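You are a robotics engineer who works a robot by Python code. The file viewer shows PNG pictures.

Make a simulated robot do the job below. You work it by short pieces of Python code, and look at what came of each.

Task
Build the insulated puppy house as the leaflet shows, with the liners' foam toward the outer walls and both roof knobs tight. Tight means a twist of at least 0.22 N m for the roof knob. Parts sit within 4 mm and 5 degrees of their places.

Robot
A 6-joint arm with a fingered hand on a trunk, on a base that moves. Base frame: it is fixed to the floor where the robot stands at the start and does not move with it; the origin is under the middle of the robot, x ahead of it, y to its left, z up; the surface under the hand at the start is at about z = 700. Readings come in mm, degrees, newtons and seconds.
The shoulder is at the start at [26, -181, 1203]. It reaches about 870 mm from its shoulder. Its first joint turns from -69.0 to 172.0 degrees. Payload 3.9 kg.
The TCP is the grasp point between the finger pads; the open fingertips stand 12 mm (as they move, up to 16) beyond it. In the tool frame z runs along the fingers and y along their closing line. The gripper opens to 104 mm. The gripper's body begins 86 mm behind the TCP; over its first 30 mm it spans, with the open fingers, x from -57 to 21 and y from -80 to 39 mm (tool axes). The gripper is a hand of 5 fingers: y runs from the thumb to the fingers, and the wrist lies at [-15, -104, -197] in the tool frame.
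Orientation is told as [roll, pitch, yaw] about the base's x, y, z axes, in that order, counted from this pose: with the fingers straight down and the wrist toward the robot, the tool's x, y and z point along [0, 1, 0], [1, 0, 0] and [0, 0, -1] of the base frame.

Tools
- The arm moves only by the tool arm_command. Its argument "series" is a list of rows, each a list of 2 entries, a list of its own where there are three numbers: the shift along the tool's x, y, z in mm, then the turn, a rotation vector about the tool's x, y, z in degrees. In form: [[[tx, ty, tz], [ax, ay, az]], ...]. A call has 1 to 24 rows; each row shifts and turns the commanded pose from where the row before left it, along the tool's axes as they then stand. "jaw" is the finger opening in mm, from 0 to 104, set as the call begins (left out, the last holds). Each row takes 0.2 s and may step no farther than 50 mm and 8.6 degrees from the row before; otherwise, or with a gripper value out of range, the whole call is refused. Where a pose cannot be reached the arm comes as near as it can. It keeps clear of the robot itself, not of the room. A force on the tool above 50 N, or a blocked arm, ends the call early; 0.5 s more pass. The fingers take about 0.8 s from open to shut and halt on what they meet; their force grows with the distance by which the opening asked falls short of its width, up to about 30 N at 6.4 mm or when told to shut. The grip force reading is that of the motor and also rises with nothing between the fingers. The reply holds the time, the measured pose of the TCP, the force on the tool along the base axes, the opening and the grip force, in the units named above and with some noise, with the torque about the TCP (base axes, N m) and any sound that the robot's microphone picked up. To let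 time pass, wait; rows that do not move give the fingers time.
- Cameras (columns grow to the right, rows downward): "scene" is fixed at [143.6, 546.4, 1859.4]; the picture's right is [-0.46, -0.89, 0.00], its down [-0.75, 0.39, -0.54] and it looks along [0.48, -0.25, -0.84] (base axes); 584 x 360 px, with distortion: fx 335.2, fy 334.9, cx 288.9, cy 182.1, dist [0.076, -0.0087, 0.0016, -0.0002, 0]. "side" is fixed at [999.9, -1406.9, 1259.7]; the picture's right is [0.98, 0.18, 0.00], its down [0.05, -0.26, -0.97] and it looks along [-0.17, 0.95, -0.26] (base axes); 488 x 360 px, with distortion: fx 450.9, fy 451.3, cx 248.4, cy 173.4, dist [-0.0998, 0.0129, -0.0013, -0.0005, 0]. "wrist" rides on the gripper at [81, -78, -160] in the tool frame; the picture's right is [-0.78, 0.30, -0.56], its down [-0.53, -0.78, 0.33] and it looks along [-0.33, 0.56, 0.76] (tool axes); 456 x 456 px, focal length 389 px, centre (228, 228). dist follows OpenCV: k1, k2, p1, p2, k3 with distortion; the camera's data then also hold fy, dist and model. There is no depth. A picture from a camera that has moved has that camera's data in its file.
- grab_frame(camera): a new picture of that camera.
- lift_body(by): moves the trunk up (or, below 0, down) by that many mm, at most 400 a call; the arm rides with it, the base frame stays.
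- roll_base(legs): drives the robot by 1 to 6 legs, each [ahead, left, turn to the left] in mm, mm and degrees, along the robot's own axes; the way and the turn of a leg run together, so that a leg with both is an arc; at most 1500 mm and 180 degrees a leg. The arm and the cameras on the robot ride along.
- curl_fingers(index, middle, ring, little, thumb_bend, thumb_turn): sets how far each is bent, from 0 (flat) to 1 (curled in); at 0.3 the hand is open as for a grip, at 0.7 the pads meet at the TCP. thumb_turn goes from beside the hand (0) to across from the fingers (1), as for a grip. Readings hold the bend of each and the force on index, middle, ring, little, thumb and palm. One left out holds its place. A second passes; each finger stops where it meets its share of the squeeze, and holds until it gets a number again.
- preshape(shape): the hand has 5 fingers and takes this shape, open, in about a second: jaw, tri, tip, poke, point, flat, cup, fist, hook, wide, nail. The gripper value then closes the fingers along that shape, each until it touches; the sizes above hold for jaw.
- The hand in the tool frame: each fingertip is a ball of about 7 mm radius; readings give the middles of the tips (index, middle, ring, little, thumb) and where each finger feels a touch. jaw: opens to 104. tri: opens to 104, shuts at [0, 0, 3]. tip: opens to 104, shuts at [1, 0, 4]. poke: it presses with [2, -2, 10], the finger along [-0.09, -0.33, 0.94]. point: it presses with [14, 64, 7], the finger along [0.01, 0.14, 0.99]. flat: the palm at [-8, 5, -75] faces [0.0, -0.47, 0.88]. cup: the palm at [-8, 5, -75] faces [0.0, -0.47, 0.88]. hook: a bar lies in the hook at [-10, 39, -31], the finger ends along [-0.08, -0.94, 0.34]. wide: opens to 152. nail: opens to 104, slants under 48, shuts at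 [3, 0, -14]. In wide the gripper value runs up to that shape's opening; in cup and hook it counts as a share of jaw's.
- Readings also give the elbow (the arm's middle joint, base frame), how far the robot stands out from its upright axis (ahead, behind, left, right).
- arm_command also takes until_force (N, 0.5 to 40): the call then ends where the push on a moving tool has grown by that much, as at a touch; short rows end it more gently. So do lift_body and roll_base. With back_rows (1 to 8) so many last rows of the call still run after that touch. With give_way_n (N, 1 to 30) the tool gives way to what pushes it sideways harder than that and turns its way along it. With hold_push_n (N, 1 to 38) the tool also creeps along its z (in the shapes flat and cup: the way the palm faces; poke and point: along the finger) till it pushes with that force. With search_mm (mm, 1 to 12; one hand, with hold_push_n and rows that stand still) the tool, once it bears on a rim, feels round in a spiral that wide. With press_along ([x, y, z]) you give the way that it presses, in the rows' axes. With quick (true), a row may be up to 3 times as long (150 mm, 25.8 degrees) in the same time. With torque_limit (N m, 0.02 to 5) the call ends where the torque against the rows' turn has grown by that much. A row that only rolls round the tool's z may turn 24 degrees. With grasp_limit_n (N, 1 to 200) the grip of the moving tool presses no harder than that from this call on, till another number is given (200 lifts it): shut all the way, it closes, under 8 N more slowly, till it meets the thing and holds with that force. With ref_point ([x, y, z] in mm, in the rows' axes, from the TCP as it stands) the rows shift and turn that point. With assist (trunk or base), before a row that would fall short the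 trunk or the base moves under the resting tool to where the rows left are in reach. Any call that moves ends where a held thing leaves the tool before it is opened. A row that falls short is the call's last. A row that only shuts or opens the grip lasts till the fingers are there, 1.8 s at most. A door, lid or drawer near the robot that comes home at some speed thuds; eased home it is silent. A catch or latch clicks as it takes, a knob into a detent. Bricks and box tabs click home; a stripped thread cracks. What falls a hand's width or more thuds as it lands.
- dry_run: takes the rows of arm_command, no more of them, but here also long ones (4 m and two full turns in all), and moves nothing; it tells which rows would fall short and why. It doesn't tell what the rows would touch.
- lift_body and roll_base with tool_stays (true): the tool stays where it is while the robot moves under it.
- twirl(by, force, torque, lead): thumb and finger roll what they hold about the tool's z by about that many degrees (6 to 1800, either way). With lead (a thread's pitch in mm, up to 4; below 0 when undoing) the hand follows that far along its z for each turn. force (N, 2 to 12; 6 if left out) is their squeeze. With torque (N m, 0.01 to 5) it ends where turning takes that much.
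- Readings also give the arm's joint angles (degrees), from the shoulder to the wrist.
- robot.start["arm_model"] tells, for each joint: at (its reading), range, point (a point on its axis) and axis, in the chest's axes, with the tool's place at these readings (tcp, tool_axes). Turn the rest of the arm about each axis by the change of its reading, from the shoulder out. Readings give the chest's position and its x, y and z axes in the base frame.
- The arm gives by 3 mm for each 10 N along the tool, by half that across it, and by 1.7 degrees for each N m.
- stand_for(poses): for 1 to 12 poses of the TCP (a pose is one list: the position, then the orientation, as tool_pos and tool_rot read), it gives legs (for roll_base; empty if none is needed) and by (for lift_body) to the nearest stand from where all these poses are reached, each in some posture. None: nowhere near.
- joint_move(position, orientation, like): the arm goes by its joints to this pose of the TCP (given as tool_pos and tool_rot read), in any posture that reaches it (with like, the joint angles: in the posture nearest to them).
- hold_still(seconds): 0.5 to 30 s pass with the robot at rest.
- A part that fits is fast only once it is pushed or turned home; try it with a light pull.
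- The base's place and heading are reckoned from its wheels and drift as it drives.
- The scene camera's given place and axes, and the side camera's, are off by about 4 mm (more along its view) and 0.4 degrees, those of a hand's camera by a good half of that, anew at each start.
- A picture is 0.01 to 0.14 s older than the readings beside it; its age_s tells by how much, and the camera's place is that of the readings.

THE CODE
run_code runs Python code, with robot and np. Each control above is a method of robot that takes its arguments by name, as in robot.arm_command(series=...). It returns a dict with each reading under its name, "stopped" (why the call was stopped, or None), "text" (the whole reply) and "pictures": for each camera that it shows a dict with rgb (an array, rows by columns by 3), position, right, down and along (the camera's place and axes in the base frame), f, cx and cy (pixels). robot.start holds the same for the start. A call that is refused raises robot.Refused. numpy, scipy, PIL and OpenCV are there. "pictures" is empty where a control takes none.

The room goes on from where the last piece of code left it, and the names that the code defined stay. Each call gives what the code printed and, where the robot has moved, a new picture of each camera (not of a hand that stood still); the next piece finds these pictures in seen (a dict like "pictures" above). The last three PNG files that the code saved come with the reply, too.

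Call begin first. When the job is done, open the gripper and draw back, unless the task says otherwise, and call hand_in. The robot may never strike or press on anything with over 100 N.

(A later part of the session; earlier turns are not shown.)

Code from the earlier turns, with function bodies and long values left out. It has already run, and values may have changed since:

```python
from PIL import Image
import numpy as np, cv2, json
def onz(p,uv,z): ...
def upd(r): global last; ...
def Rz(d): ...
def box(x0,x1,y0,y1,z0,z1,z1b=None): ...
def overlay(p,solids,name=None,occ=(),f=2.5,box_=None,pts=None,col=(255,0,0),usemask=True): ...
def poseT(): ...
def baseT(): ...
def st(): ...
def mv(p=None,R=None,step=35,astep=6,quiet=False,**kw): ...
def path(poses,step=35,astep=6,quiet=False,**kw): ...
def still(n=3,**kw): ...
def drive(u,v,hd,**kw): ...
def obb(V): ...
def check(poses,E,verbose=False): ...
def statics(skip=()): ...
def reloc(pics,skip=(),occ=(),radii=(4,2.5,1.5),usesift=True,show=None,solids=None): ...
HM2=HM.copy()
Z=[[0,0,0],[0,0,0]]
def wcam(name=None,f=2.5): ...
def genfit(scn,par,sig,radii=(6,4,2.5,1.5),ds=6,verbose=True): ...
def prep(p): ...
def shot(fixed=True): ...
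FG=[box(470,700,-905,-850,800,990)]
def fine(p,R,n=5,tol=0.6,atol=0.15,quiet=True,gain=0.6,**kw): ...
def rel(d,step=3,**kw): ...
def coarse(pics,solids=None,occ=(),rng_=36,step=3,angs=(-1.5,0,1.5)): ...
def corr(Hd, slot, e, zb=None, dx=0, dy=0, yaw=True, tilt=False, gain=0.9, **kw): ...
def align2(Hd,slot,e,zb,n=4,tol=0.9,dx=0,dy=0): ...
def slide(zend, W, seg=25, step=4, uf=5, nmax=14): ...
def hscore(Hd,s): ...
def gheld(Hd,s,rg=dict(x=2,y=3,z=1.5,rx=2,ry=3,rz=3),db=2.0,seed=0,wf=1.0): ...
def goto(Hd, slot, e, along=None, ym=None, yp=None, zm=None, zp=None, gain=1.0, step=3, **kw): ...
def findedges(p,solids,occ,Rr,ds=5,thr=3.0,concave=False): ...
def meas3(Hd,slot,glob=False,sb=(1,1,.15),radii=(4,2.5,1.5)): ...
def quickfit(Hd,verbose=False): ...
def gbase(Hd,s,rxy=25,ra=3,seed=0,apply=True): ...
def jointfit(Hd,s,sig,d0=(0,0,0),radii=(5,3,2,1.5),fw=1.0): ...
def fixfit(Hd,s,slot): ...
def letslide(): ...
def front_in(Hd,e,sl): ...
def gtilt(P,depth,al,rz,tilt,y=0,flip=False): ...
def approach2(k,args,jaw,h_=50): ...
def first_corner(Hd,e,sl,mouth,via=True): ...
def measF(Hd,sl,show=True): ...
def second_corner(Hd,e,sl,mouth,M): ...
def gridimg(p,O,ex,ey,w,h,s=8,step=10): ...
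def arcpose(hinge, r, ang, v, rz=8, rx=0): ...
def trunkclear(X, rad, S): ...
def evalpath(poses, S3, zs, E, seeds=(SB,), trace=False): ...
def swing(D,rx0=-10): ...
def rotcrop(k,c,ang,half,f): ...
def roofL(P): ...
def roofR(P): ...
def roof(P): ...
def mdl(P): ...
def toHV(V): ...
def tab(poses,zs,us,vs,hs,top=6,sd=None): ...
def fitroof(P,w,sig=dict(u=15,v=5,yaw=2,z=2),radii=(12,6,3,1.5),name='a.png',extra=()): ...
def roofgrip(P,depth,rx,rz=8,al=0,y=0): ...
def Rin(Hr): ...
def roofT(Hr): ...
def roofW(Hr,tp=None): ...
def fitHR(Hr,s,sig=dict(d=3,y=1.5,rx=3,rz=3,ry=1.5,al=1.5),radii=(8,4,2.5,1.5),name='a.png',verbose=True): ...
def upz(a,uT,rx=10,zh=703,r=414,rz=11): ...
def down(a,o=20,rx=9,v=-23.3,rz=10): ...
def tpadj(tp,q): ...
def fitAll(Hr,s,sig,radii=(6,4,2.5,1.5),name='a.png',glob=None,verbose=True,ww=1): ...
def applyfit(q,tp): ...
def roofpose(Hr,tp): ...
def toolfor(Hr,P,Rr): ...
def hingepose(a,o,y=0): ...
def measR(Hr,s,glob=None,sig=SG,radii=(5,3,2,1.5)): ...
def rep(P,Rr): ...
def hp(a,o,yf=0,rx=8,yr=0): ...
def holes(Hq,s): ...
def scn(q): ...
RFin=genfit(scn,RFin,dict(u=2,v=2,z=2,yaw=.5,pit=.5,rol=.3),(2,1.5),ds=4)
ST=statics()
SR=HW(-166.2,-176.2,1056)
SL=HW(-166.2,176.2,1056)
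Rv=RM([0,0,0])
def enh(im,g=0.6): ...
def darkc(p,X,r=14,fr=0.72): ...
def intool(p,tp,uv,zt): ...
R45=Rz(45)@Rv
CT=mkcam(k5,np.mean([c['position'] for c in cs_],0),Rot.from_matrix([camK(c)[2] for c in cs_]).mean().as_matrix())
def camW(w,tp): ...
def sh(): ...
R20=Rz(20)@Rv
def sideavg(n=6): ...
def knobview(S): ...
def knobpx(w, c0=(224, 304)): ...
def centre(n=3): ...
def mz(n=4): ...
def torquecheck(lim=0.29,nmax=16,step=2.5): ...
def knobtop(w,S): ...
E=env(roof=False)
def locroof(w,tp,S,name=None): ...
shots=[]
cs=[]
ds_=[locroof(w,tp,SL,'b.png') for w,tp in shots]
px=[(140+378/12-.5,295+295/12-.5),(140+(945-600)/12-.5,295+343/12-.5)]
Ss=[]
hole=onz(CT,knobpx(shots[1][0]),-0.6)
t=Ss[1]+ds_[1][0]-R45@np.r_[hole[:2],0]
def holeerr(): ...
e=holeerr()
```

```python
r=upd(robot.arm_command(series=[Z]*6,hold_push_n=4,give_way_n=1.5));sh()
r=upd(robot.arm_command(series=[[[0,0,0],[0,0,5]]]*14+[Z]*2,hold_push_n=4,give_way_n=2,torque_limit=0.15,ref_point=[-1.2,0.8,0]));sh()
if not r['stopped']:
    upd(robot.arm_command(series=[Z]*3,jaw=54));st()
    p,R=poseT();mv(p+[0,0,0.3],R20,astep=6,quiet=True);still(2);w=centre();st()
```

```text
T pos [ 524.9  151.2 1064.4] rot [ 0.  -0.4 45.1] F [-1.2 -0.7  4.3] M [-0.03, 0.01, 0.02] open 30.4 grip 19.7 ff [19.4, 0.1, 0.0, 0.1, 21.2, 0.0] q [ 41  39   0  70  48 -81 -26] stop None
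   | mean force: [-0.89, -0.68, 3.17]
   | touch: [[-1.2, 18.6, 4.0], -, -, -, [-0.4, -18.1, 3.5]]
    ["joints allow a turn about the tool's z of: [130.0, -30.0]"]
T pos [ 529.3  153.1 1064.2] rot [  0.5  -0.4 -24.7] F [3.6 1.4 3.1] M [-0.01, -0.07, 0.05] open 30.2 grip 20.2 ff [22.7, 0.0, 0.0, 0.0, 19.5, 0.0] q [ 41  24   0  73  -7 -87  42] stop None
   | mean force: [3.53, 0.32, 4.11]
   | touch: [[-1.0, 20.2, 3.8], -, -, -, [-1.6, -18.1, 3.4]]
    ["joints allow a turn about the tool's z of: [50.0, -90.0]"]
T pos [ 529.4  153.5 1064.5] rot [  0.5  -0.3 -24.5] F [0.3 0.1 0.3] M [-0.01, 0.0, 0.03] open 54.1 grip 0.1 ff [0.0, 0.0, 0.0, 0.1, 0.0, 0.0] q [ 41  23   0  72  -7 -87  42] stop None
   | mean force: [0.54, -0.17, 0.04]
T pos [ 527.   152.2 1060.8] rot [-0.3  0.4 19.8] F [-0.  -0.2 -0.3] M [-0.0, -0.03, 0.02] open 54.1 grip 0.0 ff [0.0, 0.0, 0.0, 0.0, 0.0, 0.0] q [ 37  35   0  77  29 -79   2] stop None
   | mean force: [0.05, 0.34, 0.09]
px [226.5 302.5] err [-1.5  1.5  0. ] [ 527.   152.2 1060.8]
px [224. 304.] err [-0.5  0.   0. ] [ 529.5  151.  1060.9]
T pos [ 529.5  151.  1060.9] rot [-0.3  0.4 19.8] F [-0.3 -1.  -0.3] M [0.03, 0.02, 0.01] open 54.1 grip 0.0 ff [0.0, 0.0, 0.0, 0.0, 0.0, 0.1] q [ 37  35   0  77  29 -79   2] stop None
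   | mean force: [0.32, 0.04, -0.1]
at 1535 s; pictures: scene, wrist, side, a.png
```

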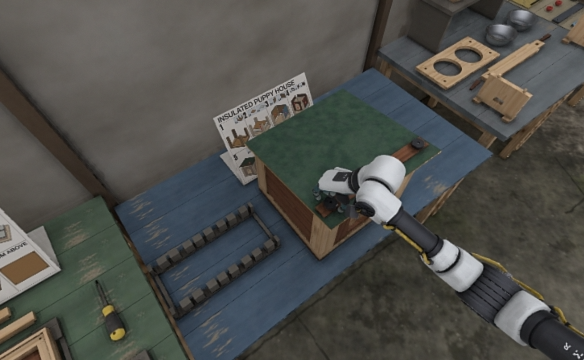

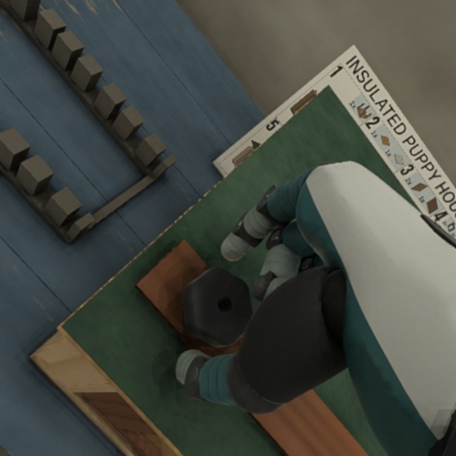

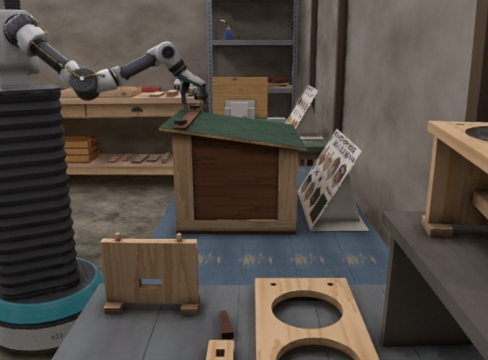

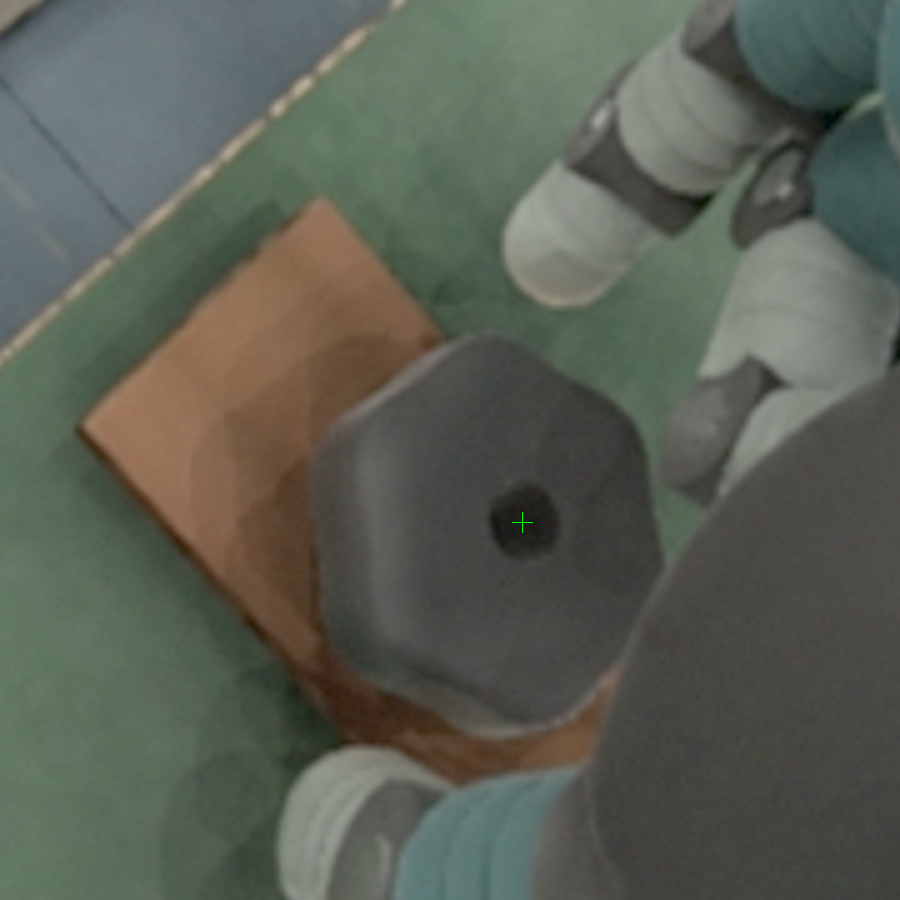

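```python
rel([0,0,2.3],step=2);w=centre()
a=knobview(SL)
r=upd(robot.twirl(by=720,force=6,torque=0.3,lead=1.25));st()
w=prep(wcam());print(knobpx(w));Image.fromarray(enh(overlay(w,[],f=5,box_=(120,200,300,380)))).save('a.png')
```

```text
H [-168.6  176.1 1063.5] rot [-0.3  0.4 19.8] F [-0.2 -0.  -0.1] M [0.02, -0.0, -0.01] op 54.1 ff [0.0, 0.1, 0.0, 0.1, 0.0, 0.0] 
px [222.  304.5] err [ 0.5 -0.8  0. ] [ 528.1  151.8 1063.5]
px [223.  303.5] err [ 0.2 -0.   0. ] [ 527.8  151.4 1065. ]
T pos [ 529.3  152.4 1062.3] rot [-0.3  0.4 19.8] F [-0.8 -1.   0.4] M [0.03, -0.04, -0.01] open 38.9 grip 0.1 ff [0.0, 0.0, 0.0, 0.0, 0.0, 0.1] q [ 37  35   0  77  29 -79   2] stop None
   | mean force: [-0.01, 0.39, 0.11]
   | fingers rolled: 718.0
   | strokes: 22
[222.  305.5]
at 1584 s; pictures: scene, wrist, side, a.png
```

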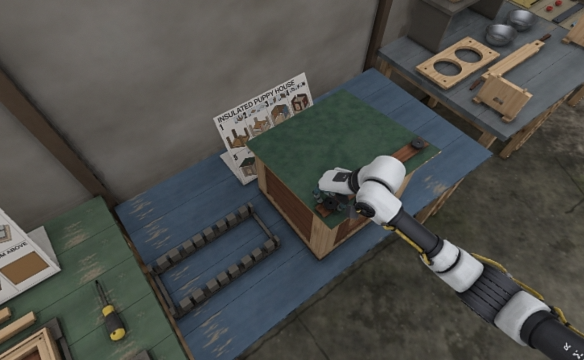

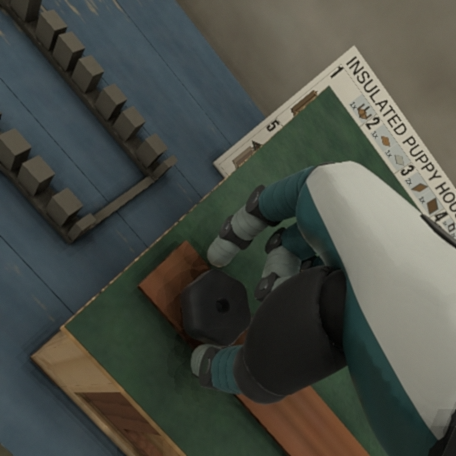

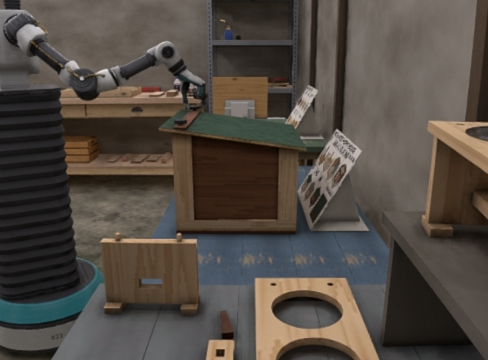

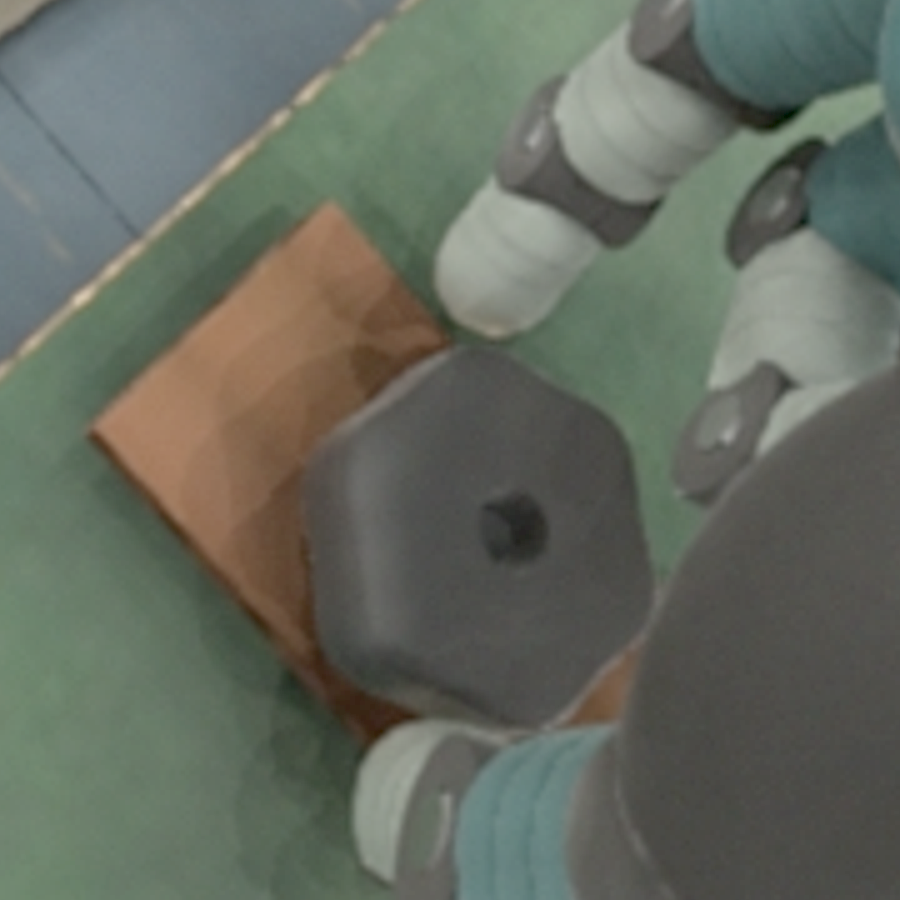

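```python
upd(robot.arm_command(series=[Z]*2,jaw=50));rel([0,0,-1.5],step=2);w=centre()
r=upd(robot.twirl(by=800,force=6,torque=0.3,lead=1.25));st()
b=knobview(SL);Image.fromarray(np.hstack([a,b])).save('b.png')
w=prep(wcam());print(knobpx(w));Image.fromarray(enh(overlay(w,[],f=5,box_=(120,200,300,380)))).save('a.png')
```

```text
H [-168.1  176.7 1060.3] rot [-0.3  0.4 19.8] F [-0.2  0.2  0. ] M [-0.01, 0.0, 0.01] op 49.1 ff [0.0, 0.0, 0.1, 0.1, 0.0, 0.0] 
px [224.  304.5] err [-0.5 -0.2  0. ] [ 528.6  152.4 1060.3]
T pos [ 526.2  128.6 1055. ] rot [  0.7   0.2 -17.7] F [-0.3  0.  -0.2] M [0.03, -0.01, 0.01] open 94.4 grip 0.1 ff [0.1, 0.0, 0.0, 0.0, 0.0, 0.1] q [ 37  29   0  76   2 -84  37] stop None
   | mean force: [-1.23, -1.28, -0.02]
   | fingers rolled: 615.0
   | strokes: 15
[224.  293.5]
at 1666 s; pictures: scene, wrist, side, b.png, a.png
```

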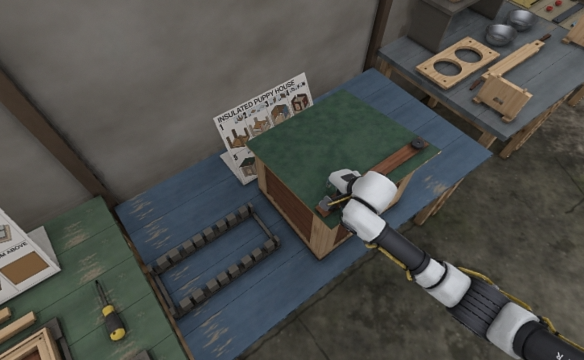

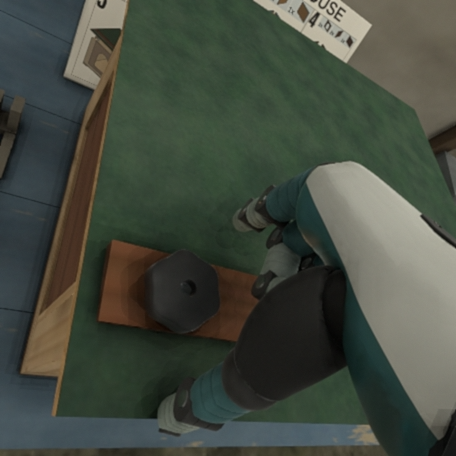

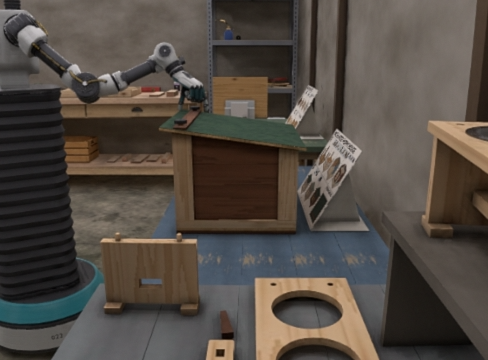

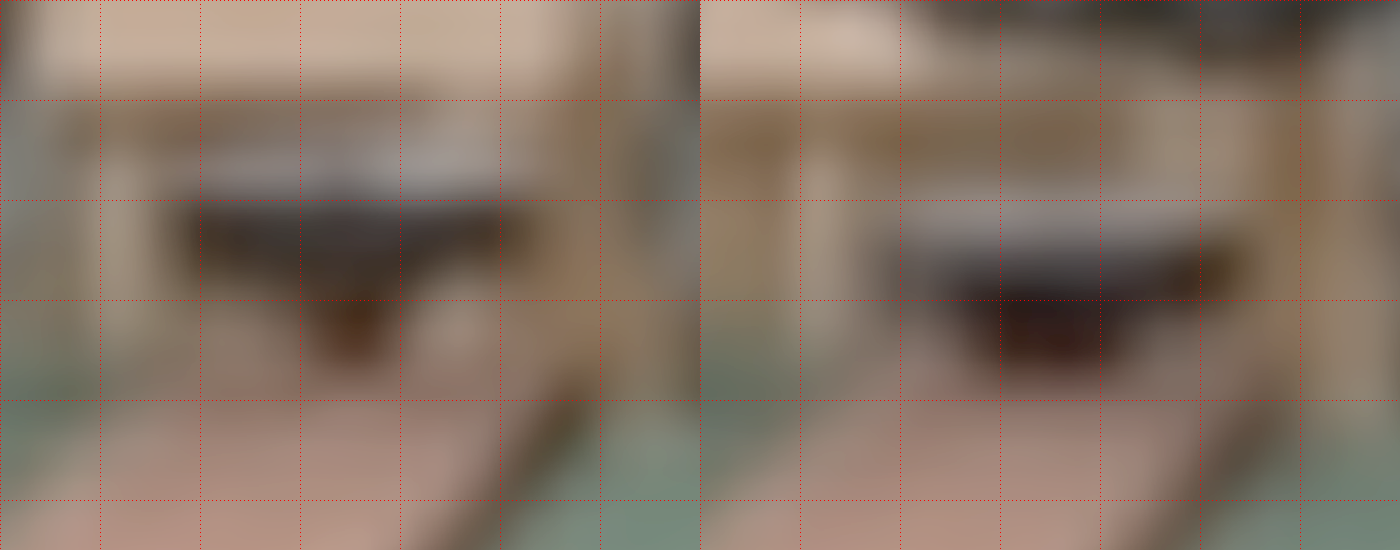

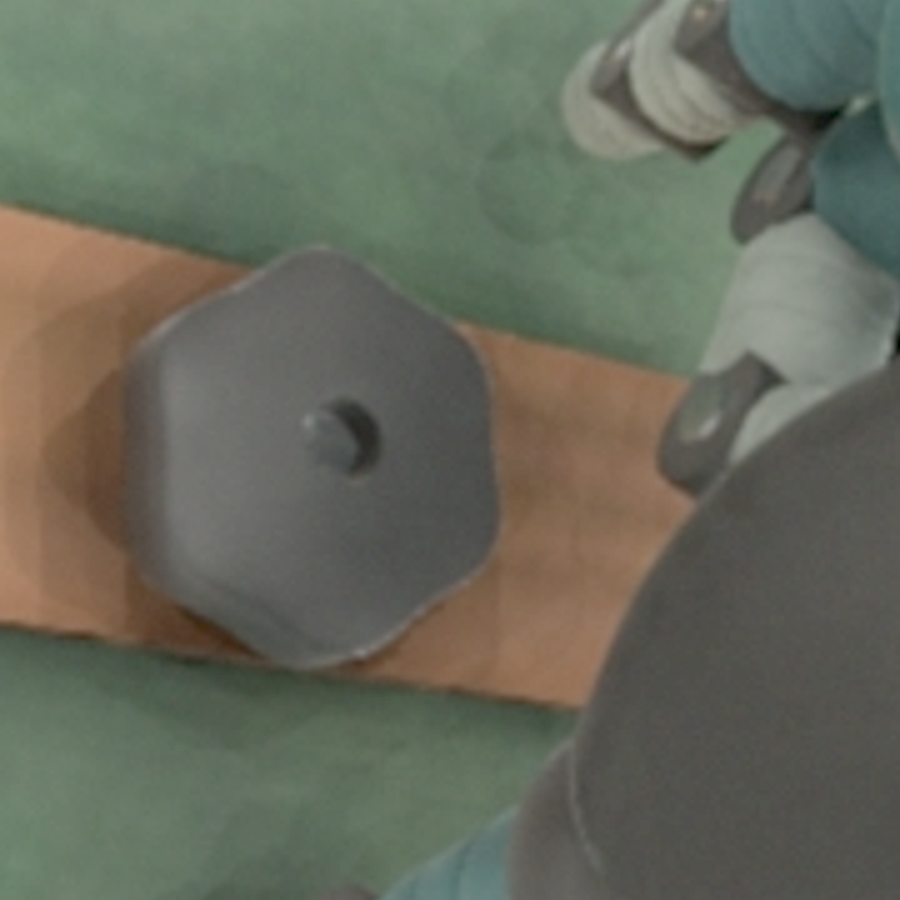

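```python
print(r['text'])
s=shot()
def scn(q): return [(s['sc'],roof(q),[V for V in statics(['roof','batten'])]+s['arm'],1),(s['sd'],roof(q),statics(['roof','batten'])+s['arm']+FG,1)]
q=genfit(scn,RFin,dict(u=2,v=2,z=2,yaw=.5,pit=.5,rol=.3),(3,2,1.5),ds=4);print(toHV(roof(q)[0])[:4])
a_=overlay(s['sc'],ST,occ=s['arm'],f=4,box_=(230,80,450,270));b_=overlay(s['sd'],ST,occ=s['arm']+FG,f=4,box_=(145,70,325,260));Image.fromarray(np.hstack([a_,b_])).save('a.png')
```

```text
time_s: 1665.9
tool_pos: [501.1, 138.0, 1055.0]
tool_rot: [0.7, 0.2, -17.0]
wrist_force: [-0.3, 0.0, -0.2]
mean force: [-1.23, -1.28, -0.02]
moment: [0.03, -0.01, 0.01]
opening: 94.4
grasp_force: 0.1
shape: tip
bend: [0.32, 0.93, 0.95, 0.96, 0.34, 0.98]
finger forces: [0.1, 0.0, 0.0, 0.0, 0.0, 0.1]
fingertips: [[-0.2, 55.2, 3.1], [-9.2, -3.9, -46.7], [-25.0, -6.7, -55.8], [-35.9, -7.5, -62.0], [0.6, -56.1, 4.0]]
joint angles: [36.7, 28.7, 0.0, 75.9, 2.3, -84.0, 37.1]
elbow: [105.8, 105.2, 1138.6]
trunk travel left (down, up): [-455.0, 2.0]
robot x, y, heading: [-247.6, 292.0, 30.9]
stands out: [614.0, 297.0, 284.0, 574.0]
chest position: [-263.9, 275.0, 1351.4]
chest axes: [[0.8585, 0.5127, -0.0072], [-0.5127, 0.8586, 0.0034], [0.0079, 0.0008, 1.0]]
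fingers rolled: 615.0
strokes: 15
u=472.11(0.2) v=-25.37(0.3) z=1035.86(0.2) yaw=0.37(0.1) pit=8.11(0.0) rol=0.14(0.0)
  n/med: [(611, 0.28), (667, 0.25)]
[[-224.7 -222.9 1035.3]
 [ 210.9 -221.6  973.3]
 [ 209.8  222.4  974.4]
 [-225.8  221.1 1036.4]]
at 1666 s; pictures: a.png
```

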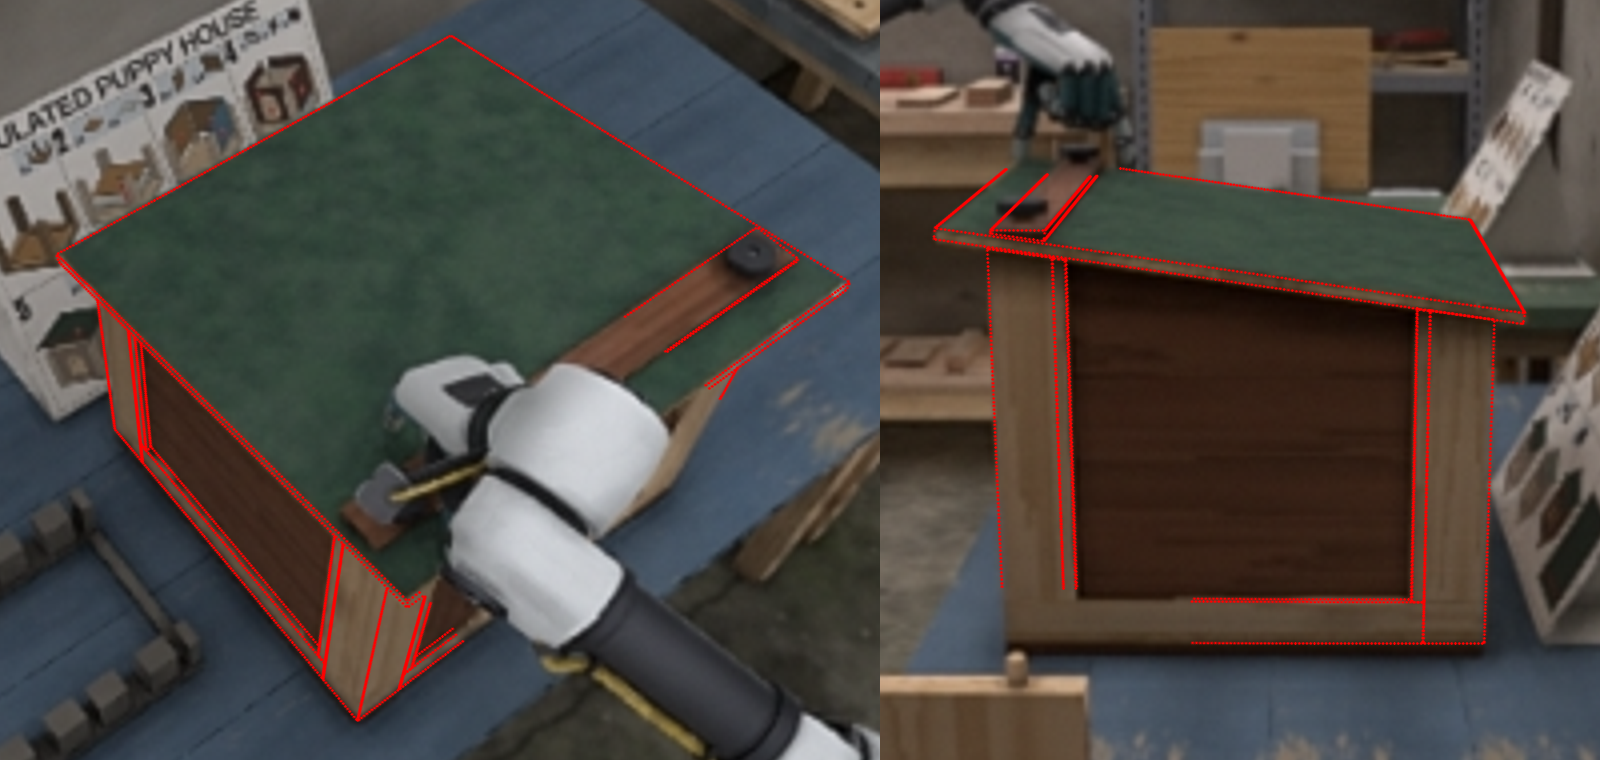

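```python
p,R=poseT();mv(p+[0,0,30],R,step=8,quiet=True)
t=np.array([528.6,152.4,1085.]);mv(t,Rz(15)@Rv,jaw=58,quiet=True);mv(t-[0,0,26.7],Rz(15)@Rv,step=4,until_force=2.5);w=centre();print(poseT()[0])
```

```text
T pos [ 525.2  151.3 1058.2] rot [-0.  -0.1 14.9] F [ 0.1  0.1 -0.6] M [-0.02, -0.03, -0.01] open 55.6 grip 0.1 ff [0.0, 0.1, 0.1, 0.0, 0.0, 0.1] q [ 35  34   0  79  25 -79   8] stop None
px [228.  298.5] err [-1.6  3.8  0. ] [ 525.2  151.3 1058.2]
px [224. 304.] err [-0.5  0.   0. ] [ 527.5  152.7 1058. ]
[ 527.5  152.7 1058. ]
at 1671 s; pictures: scene, wrist, side, a.png
```

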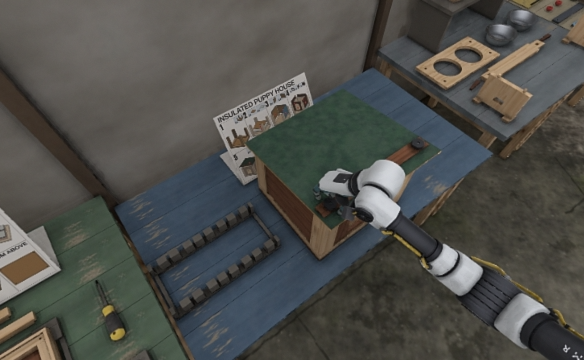

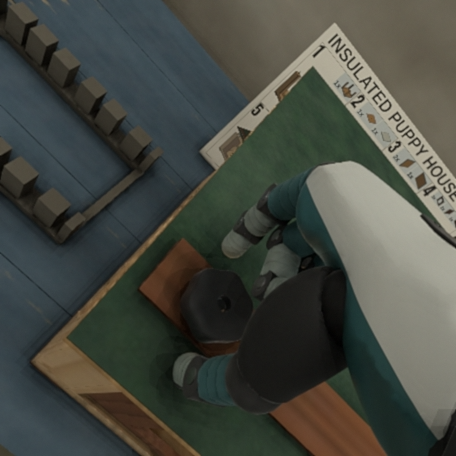

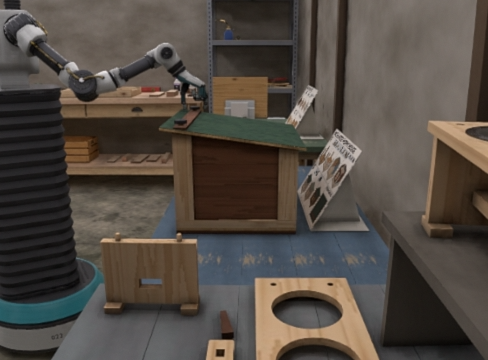

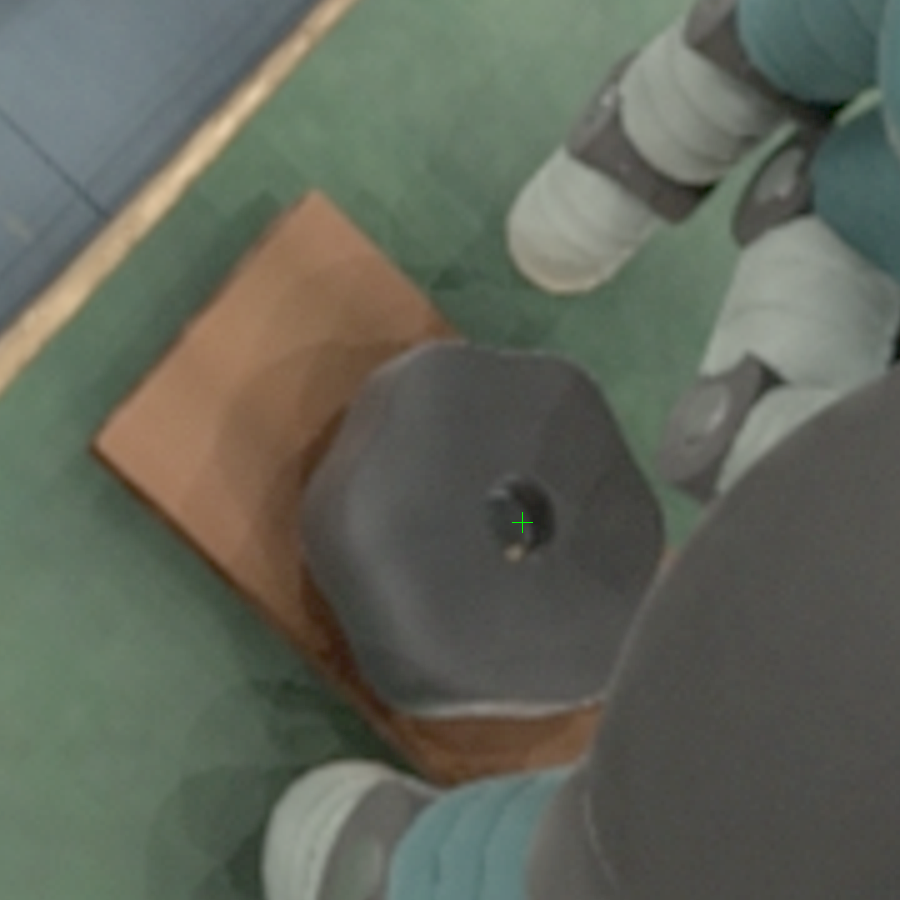

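```python
ka=knobtop(wcam(),SL);torquecheck(lim=0.29,nmax=18);kb=knobtop(wcam(),SL);Image.fromarray(np.hstack([ka,kb])).save('b.png')
```

```text
zero -0.002 [-0.1  0.1  0. ]
T pos [ 527.1  152.9 1057.5] rot [ 0.  -0.1 14.8] F [-2.9  1.   0. ] M [0.01, 0.03, -0.09] open 27.0 grip 29.9 ff [26.7, 0.0, 0.0, 0.0, 27.4, 0.1] q [ 36  34   0  78  25 -78   7] stop None
   | mean force: [-0.94, 0.36, 0.08]
   | touch: [[0.1, 17.7, 3.1], -, -, -, [0.2, -20.2, 2.7]]
yaw 12.4 Mz 0.032 [-1.5  3.1 -0.3] [26.4, 0.0, 0.0, 0.1, 26.1, 0.0] [1.3, 21.0, 3.6] [0.0, -23.8, 3.1] [] 
yaw 10.1 Mz 0.092 [-1.4  3.  -0.4] [26.7, 0.0, 0.0, 0.1, 25.9, 0.1] [1.3, 21.0, 3.6] [-1.7, -24.5, 3.8] [] 
yaw 8.0 Mz 0.189 [-1.   2.9 -0.2] [27.0, 0.1, 0.1, 0.0, 24.5, 0.0] [2.8, 21.0, 3.7] [0.1, -23.4, 2.9] [] 
yaw 5.3 Mz 0.282 [-1.   2.5  0.4] [27.3, 0.1, 0.1, 0.1, 24.7, 0.1] [2.8, 21.0, 3.7] [2.1, -23.0, 1.7] [] 
yaw 3.0 Mz 0.342 [ 0.1  4.7 -0.1] [28.9, 0.0, 0.0, 0.0, 25.1, 0.0] [2.8, 21.0, 3.7] [2.1, -23.0, 1.7] [] 
T pos [ 527.2  154.3 1057.9] rot [-0.3  0.   3. ] F [ 0.5  0.1 -0.2] M [0.01, 0.03, -0.04] open 54.4 grip 0.1 ff [0.0, 0.0, 0.2, 0.1, 0.0, 0.1] q [ 36  30   0  78  14 -80  18] stop None
   | mean force: [0.22, 1.02, -0.49]
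at 1689 s; pictures: scene, wrist, side, a.png, b.png
```

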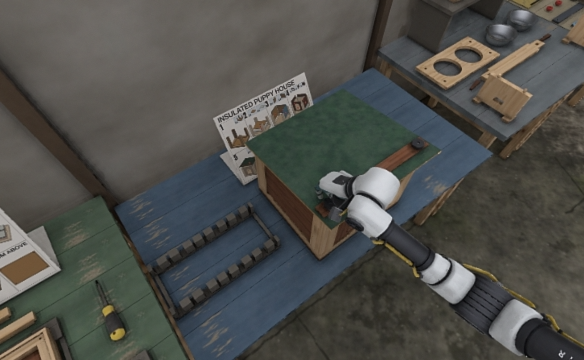

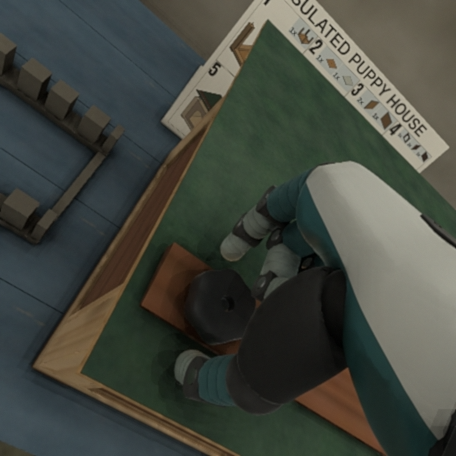

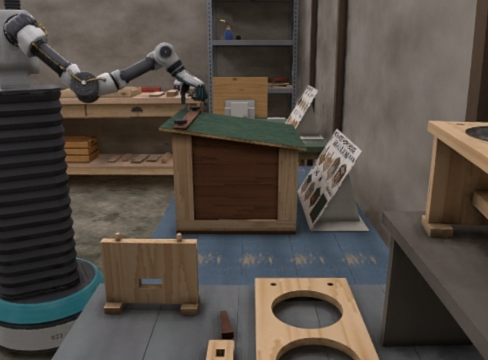

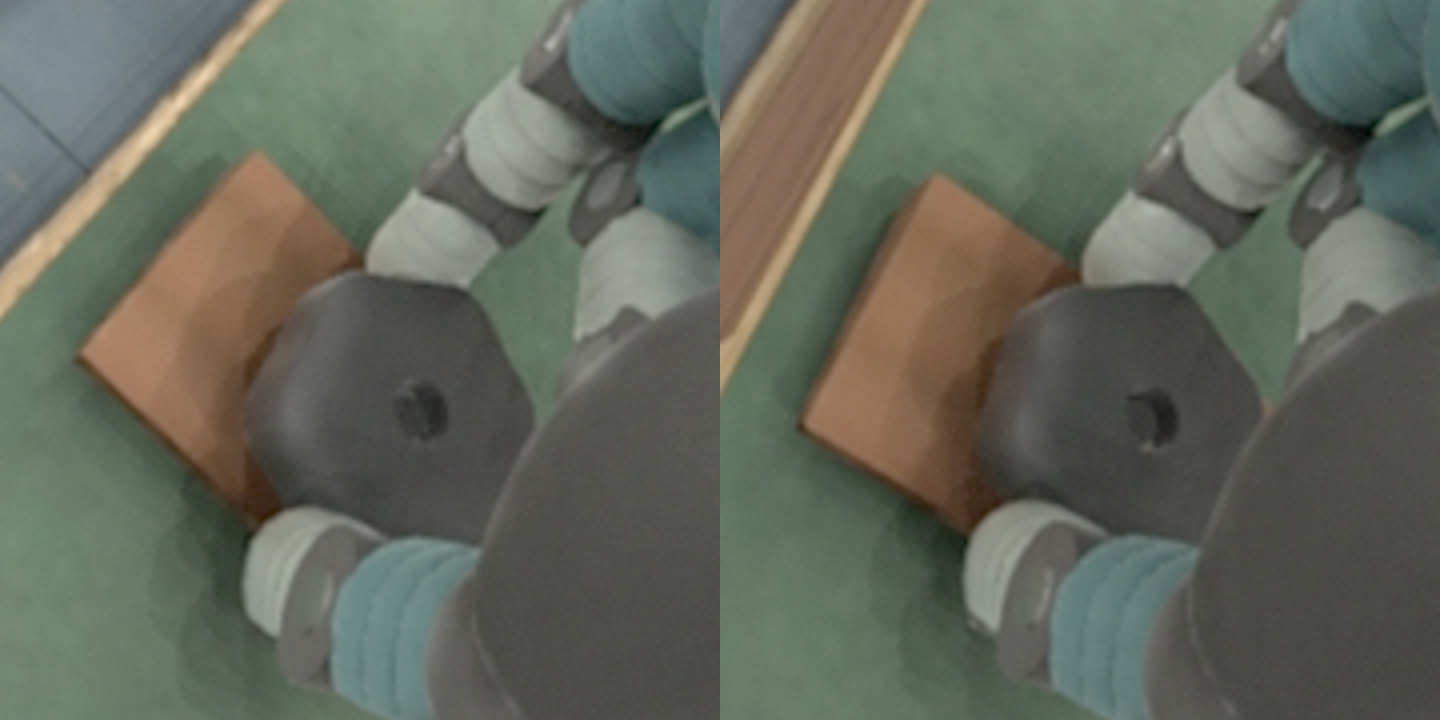

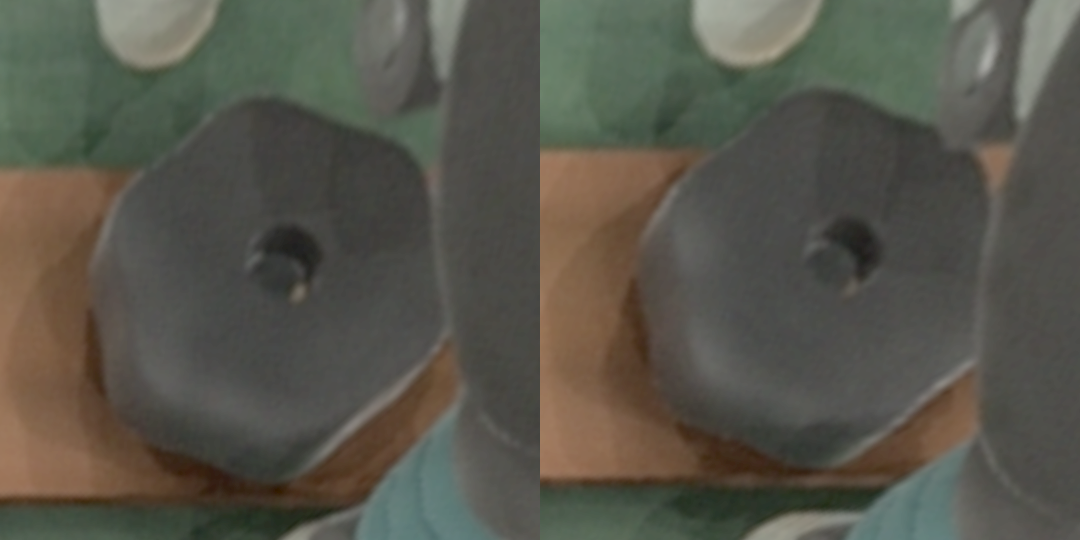

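```python
rel([0,0,70],step=10)
E['knobL']=obb(box(SL[0]-20,SL[0]+20,SL[1]-20,SL[1]+20,1040,1060))
b=baseT();drive(b[0]+5,b[1]-352,b[2])
t=(np.array([SR[0]-5,SR[1]-10,1150.]),Rz(25)@Rv)
if check([t],E):
    mv(*t,quiet=True);upd(robot.hold_still(seconds=0.6));w=prep(wcam());w['mask']=HM2
    o=coarse([w],rng_=18,step=3,angs=(0,));o=reloc(o,show='a.png',usesift=False);overlay(o[0],ST,'a.png',f=2.2,pts=[[SR[0],SR[1],1058.5]]);st()
```

```text
H [-167.7  174.2 1129.6] rot [-0.3  0.1  2.6] F [ 0.  -0.1  0.1] M [-0.03, 0.01, -0.02] op 54.4 ff [0.1, 0.0, 0.0, 0.0, 0.0, 0.0] 
T pos [ 534.3 -215.7 1127.5] rot [-0.4  0.1  1.9] F [-0.6  0.5 -0.4] M [0.05, 0.02, 0.01] open 54.4 grip 0.1 ff [0.0, 0.0, 0.0, 0.0, 0.0, 0.1] q [ 43  32   0  80  15 -90  17] stop None
base [-210.8  -66.9   29.6]
check: margin 24 err 0.0 clear 102 ('knobR', 14) qend [ 45.  38.   0.  81.  35. -91.  -2.]
coarse [(528, [0.0, 0.0, 0.0]), (517, [0.0, 3.0, 0.0])] median 96
x=-0.05(0.6) y=1.87(1.2) a=-0.06(0.1)
  n/med: [(155, 0.17)]
base [-210.9  -65.1   29.5]
T pos [ 527.2 -207.3 1149.4] rot [ 0.1 -0.3 25.2] F [0.3 0.3 0.3] M [-0.02, -0.01, 0.03] open 54.4 grip 0.0 ff [0.1, 0.0, 0.0, 0.1, 0.0, 0.1] q [ 45  38   0  82  35 -90  -2] stop None
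   | mean force: [0.28, -0.15, -0.14]
at 1697 s; pictures: scene, wrist, side, a.png
```

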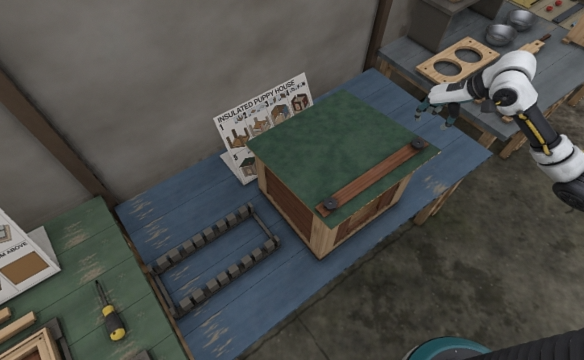

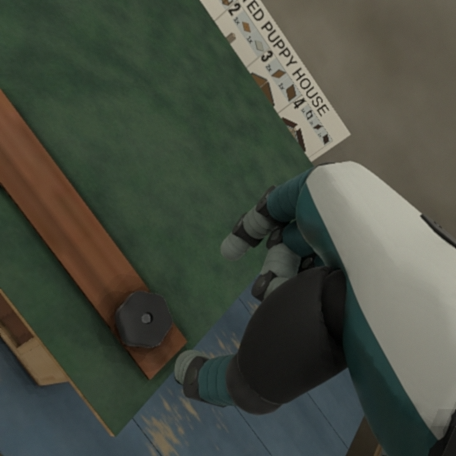

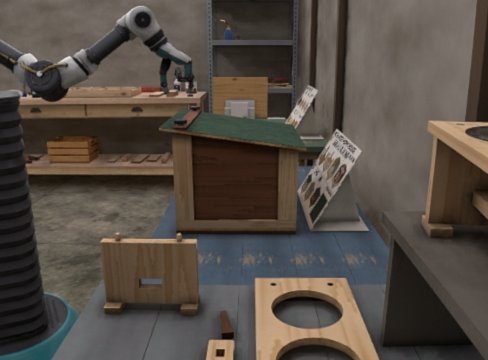

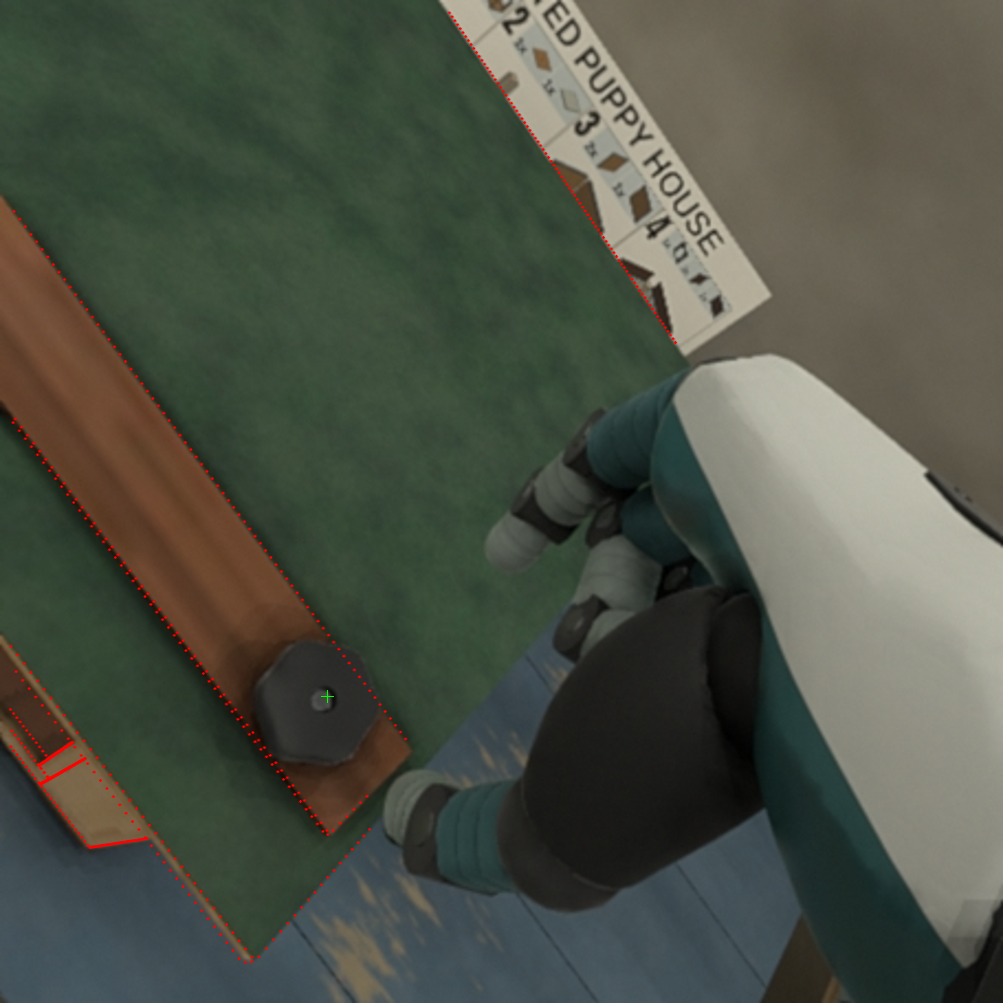

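```python
t=np.array([SR[0]-0.5,SR[1]+0.5,1080.]);R5=Rz(5)@Rv
mv(t,R5,quiet=True);mv(t-[0,0,22],R5,step=4,until_force=2.5);fine(t-[0,0,22],R5,n=2,tol=1,atol=.4);w=centre();print(poseT()[0])
e=np.linalg.norm(knobpx(w)-[223.3,303.6])
if e<2.5 and abs(poseT()[0][2]-1058)<2:
    ka=knobtop(wcam(),SR);torquecheck(lim=0.28,nmax=18,step=2.0);kb=knobtop(wcam(),SR);Image.fromarray(np.hstack([ka,kb])).save('b.png')
```

```text
T pos [ 530.5 -199.4 1055.8] rot [0.  0.2 5.1] F [-0.1 -0.4  1.1] M [-0.03, 0.0, 0.02] open 54.4 grip 0.0 ff [0.0, 0.0, 0.1, 0.0, 0.0, 0.0] q [ 36  30   0  78  16 -80  16] stop None
px [223.5 303.5] err [-0.1  0.1  0. ] [ 531.8 -200.5 1057.3]
[ 531.8 -200.5 1057.3]
zero -0.007 [ 0.  -0.1  0.3]
T pos [ 532.2 -199.5 1058. ] rot [-0.1  0.1  5.2] F [-0.8  3.  -0.7] M [-0.02, 0.04, 0.13] open 26.0 grip 30.1 ff [28.4, 0.0, 0.0, 0.1, 28.6, 0.1] q [ 36  30   0  78  16 -80  16] stop None
   | mean force: [-0.54, 1.3, 0.07]
   | touch: [[-1.0, 18.2, 3.5], -, -, -, [-1.0, -19.0, 3.4]]
yaw 3.4 Mz 0.209 [0.7 4.9 0.2] [31.0, 0.0, 0.0, 0.0, 28.3, 0.0] [0.6, 21.6, 3.5] [-1.1, -24.3, 3.4] [] 
yaw 1.4 Mz 0.309 [-1.   4.9 -0. ] [31.6, 0.0, 0.1, 0.0, 29.5, 0.0] [1.0, 21.0, 4.1] [-1.1, -24.2, 2.9] [] 
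T pos [ 531.1 -199.1 1057.8] rot [0.2 0.3 2. ] F [-0.4  0.8  0.5] M [0.02, 0.03, -0.01] open 55.6 grip 0.0 ff [0.0, 0.1, 0.1, 0.0, 0.1, 0.1] q [ 37  29   0  78  13 -81  19] stop None
   | mean force: [-0.04, -0.1, -0.29]
at 1713 s; pictures: scene, wrist, side, a.png, b.png
```

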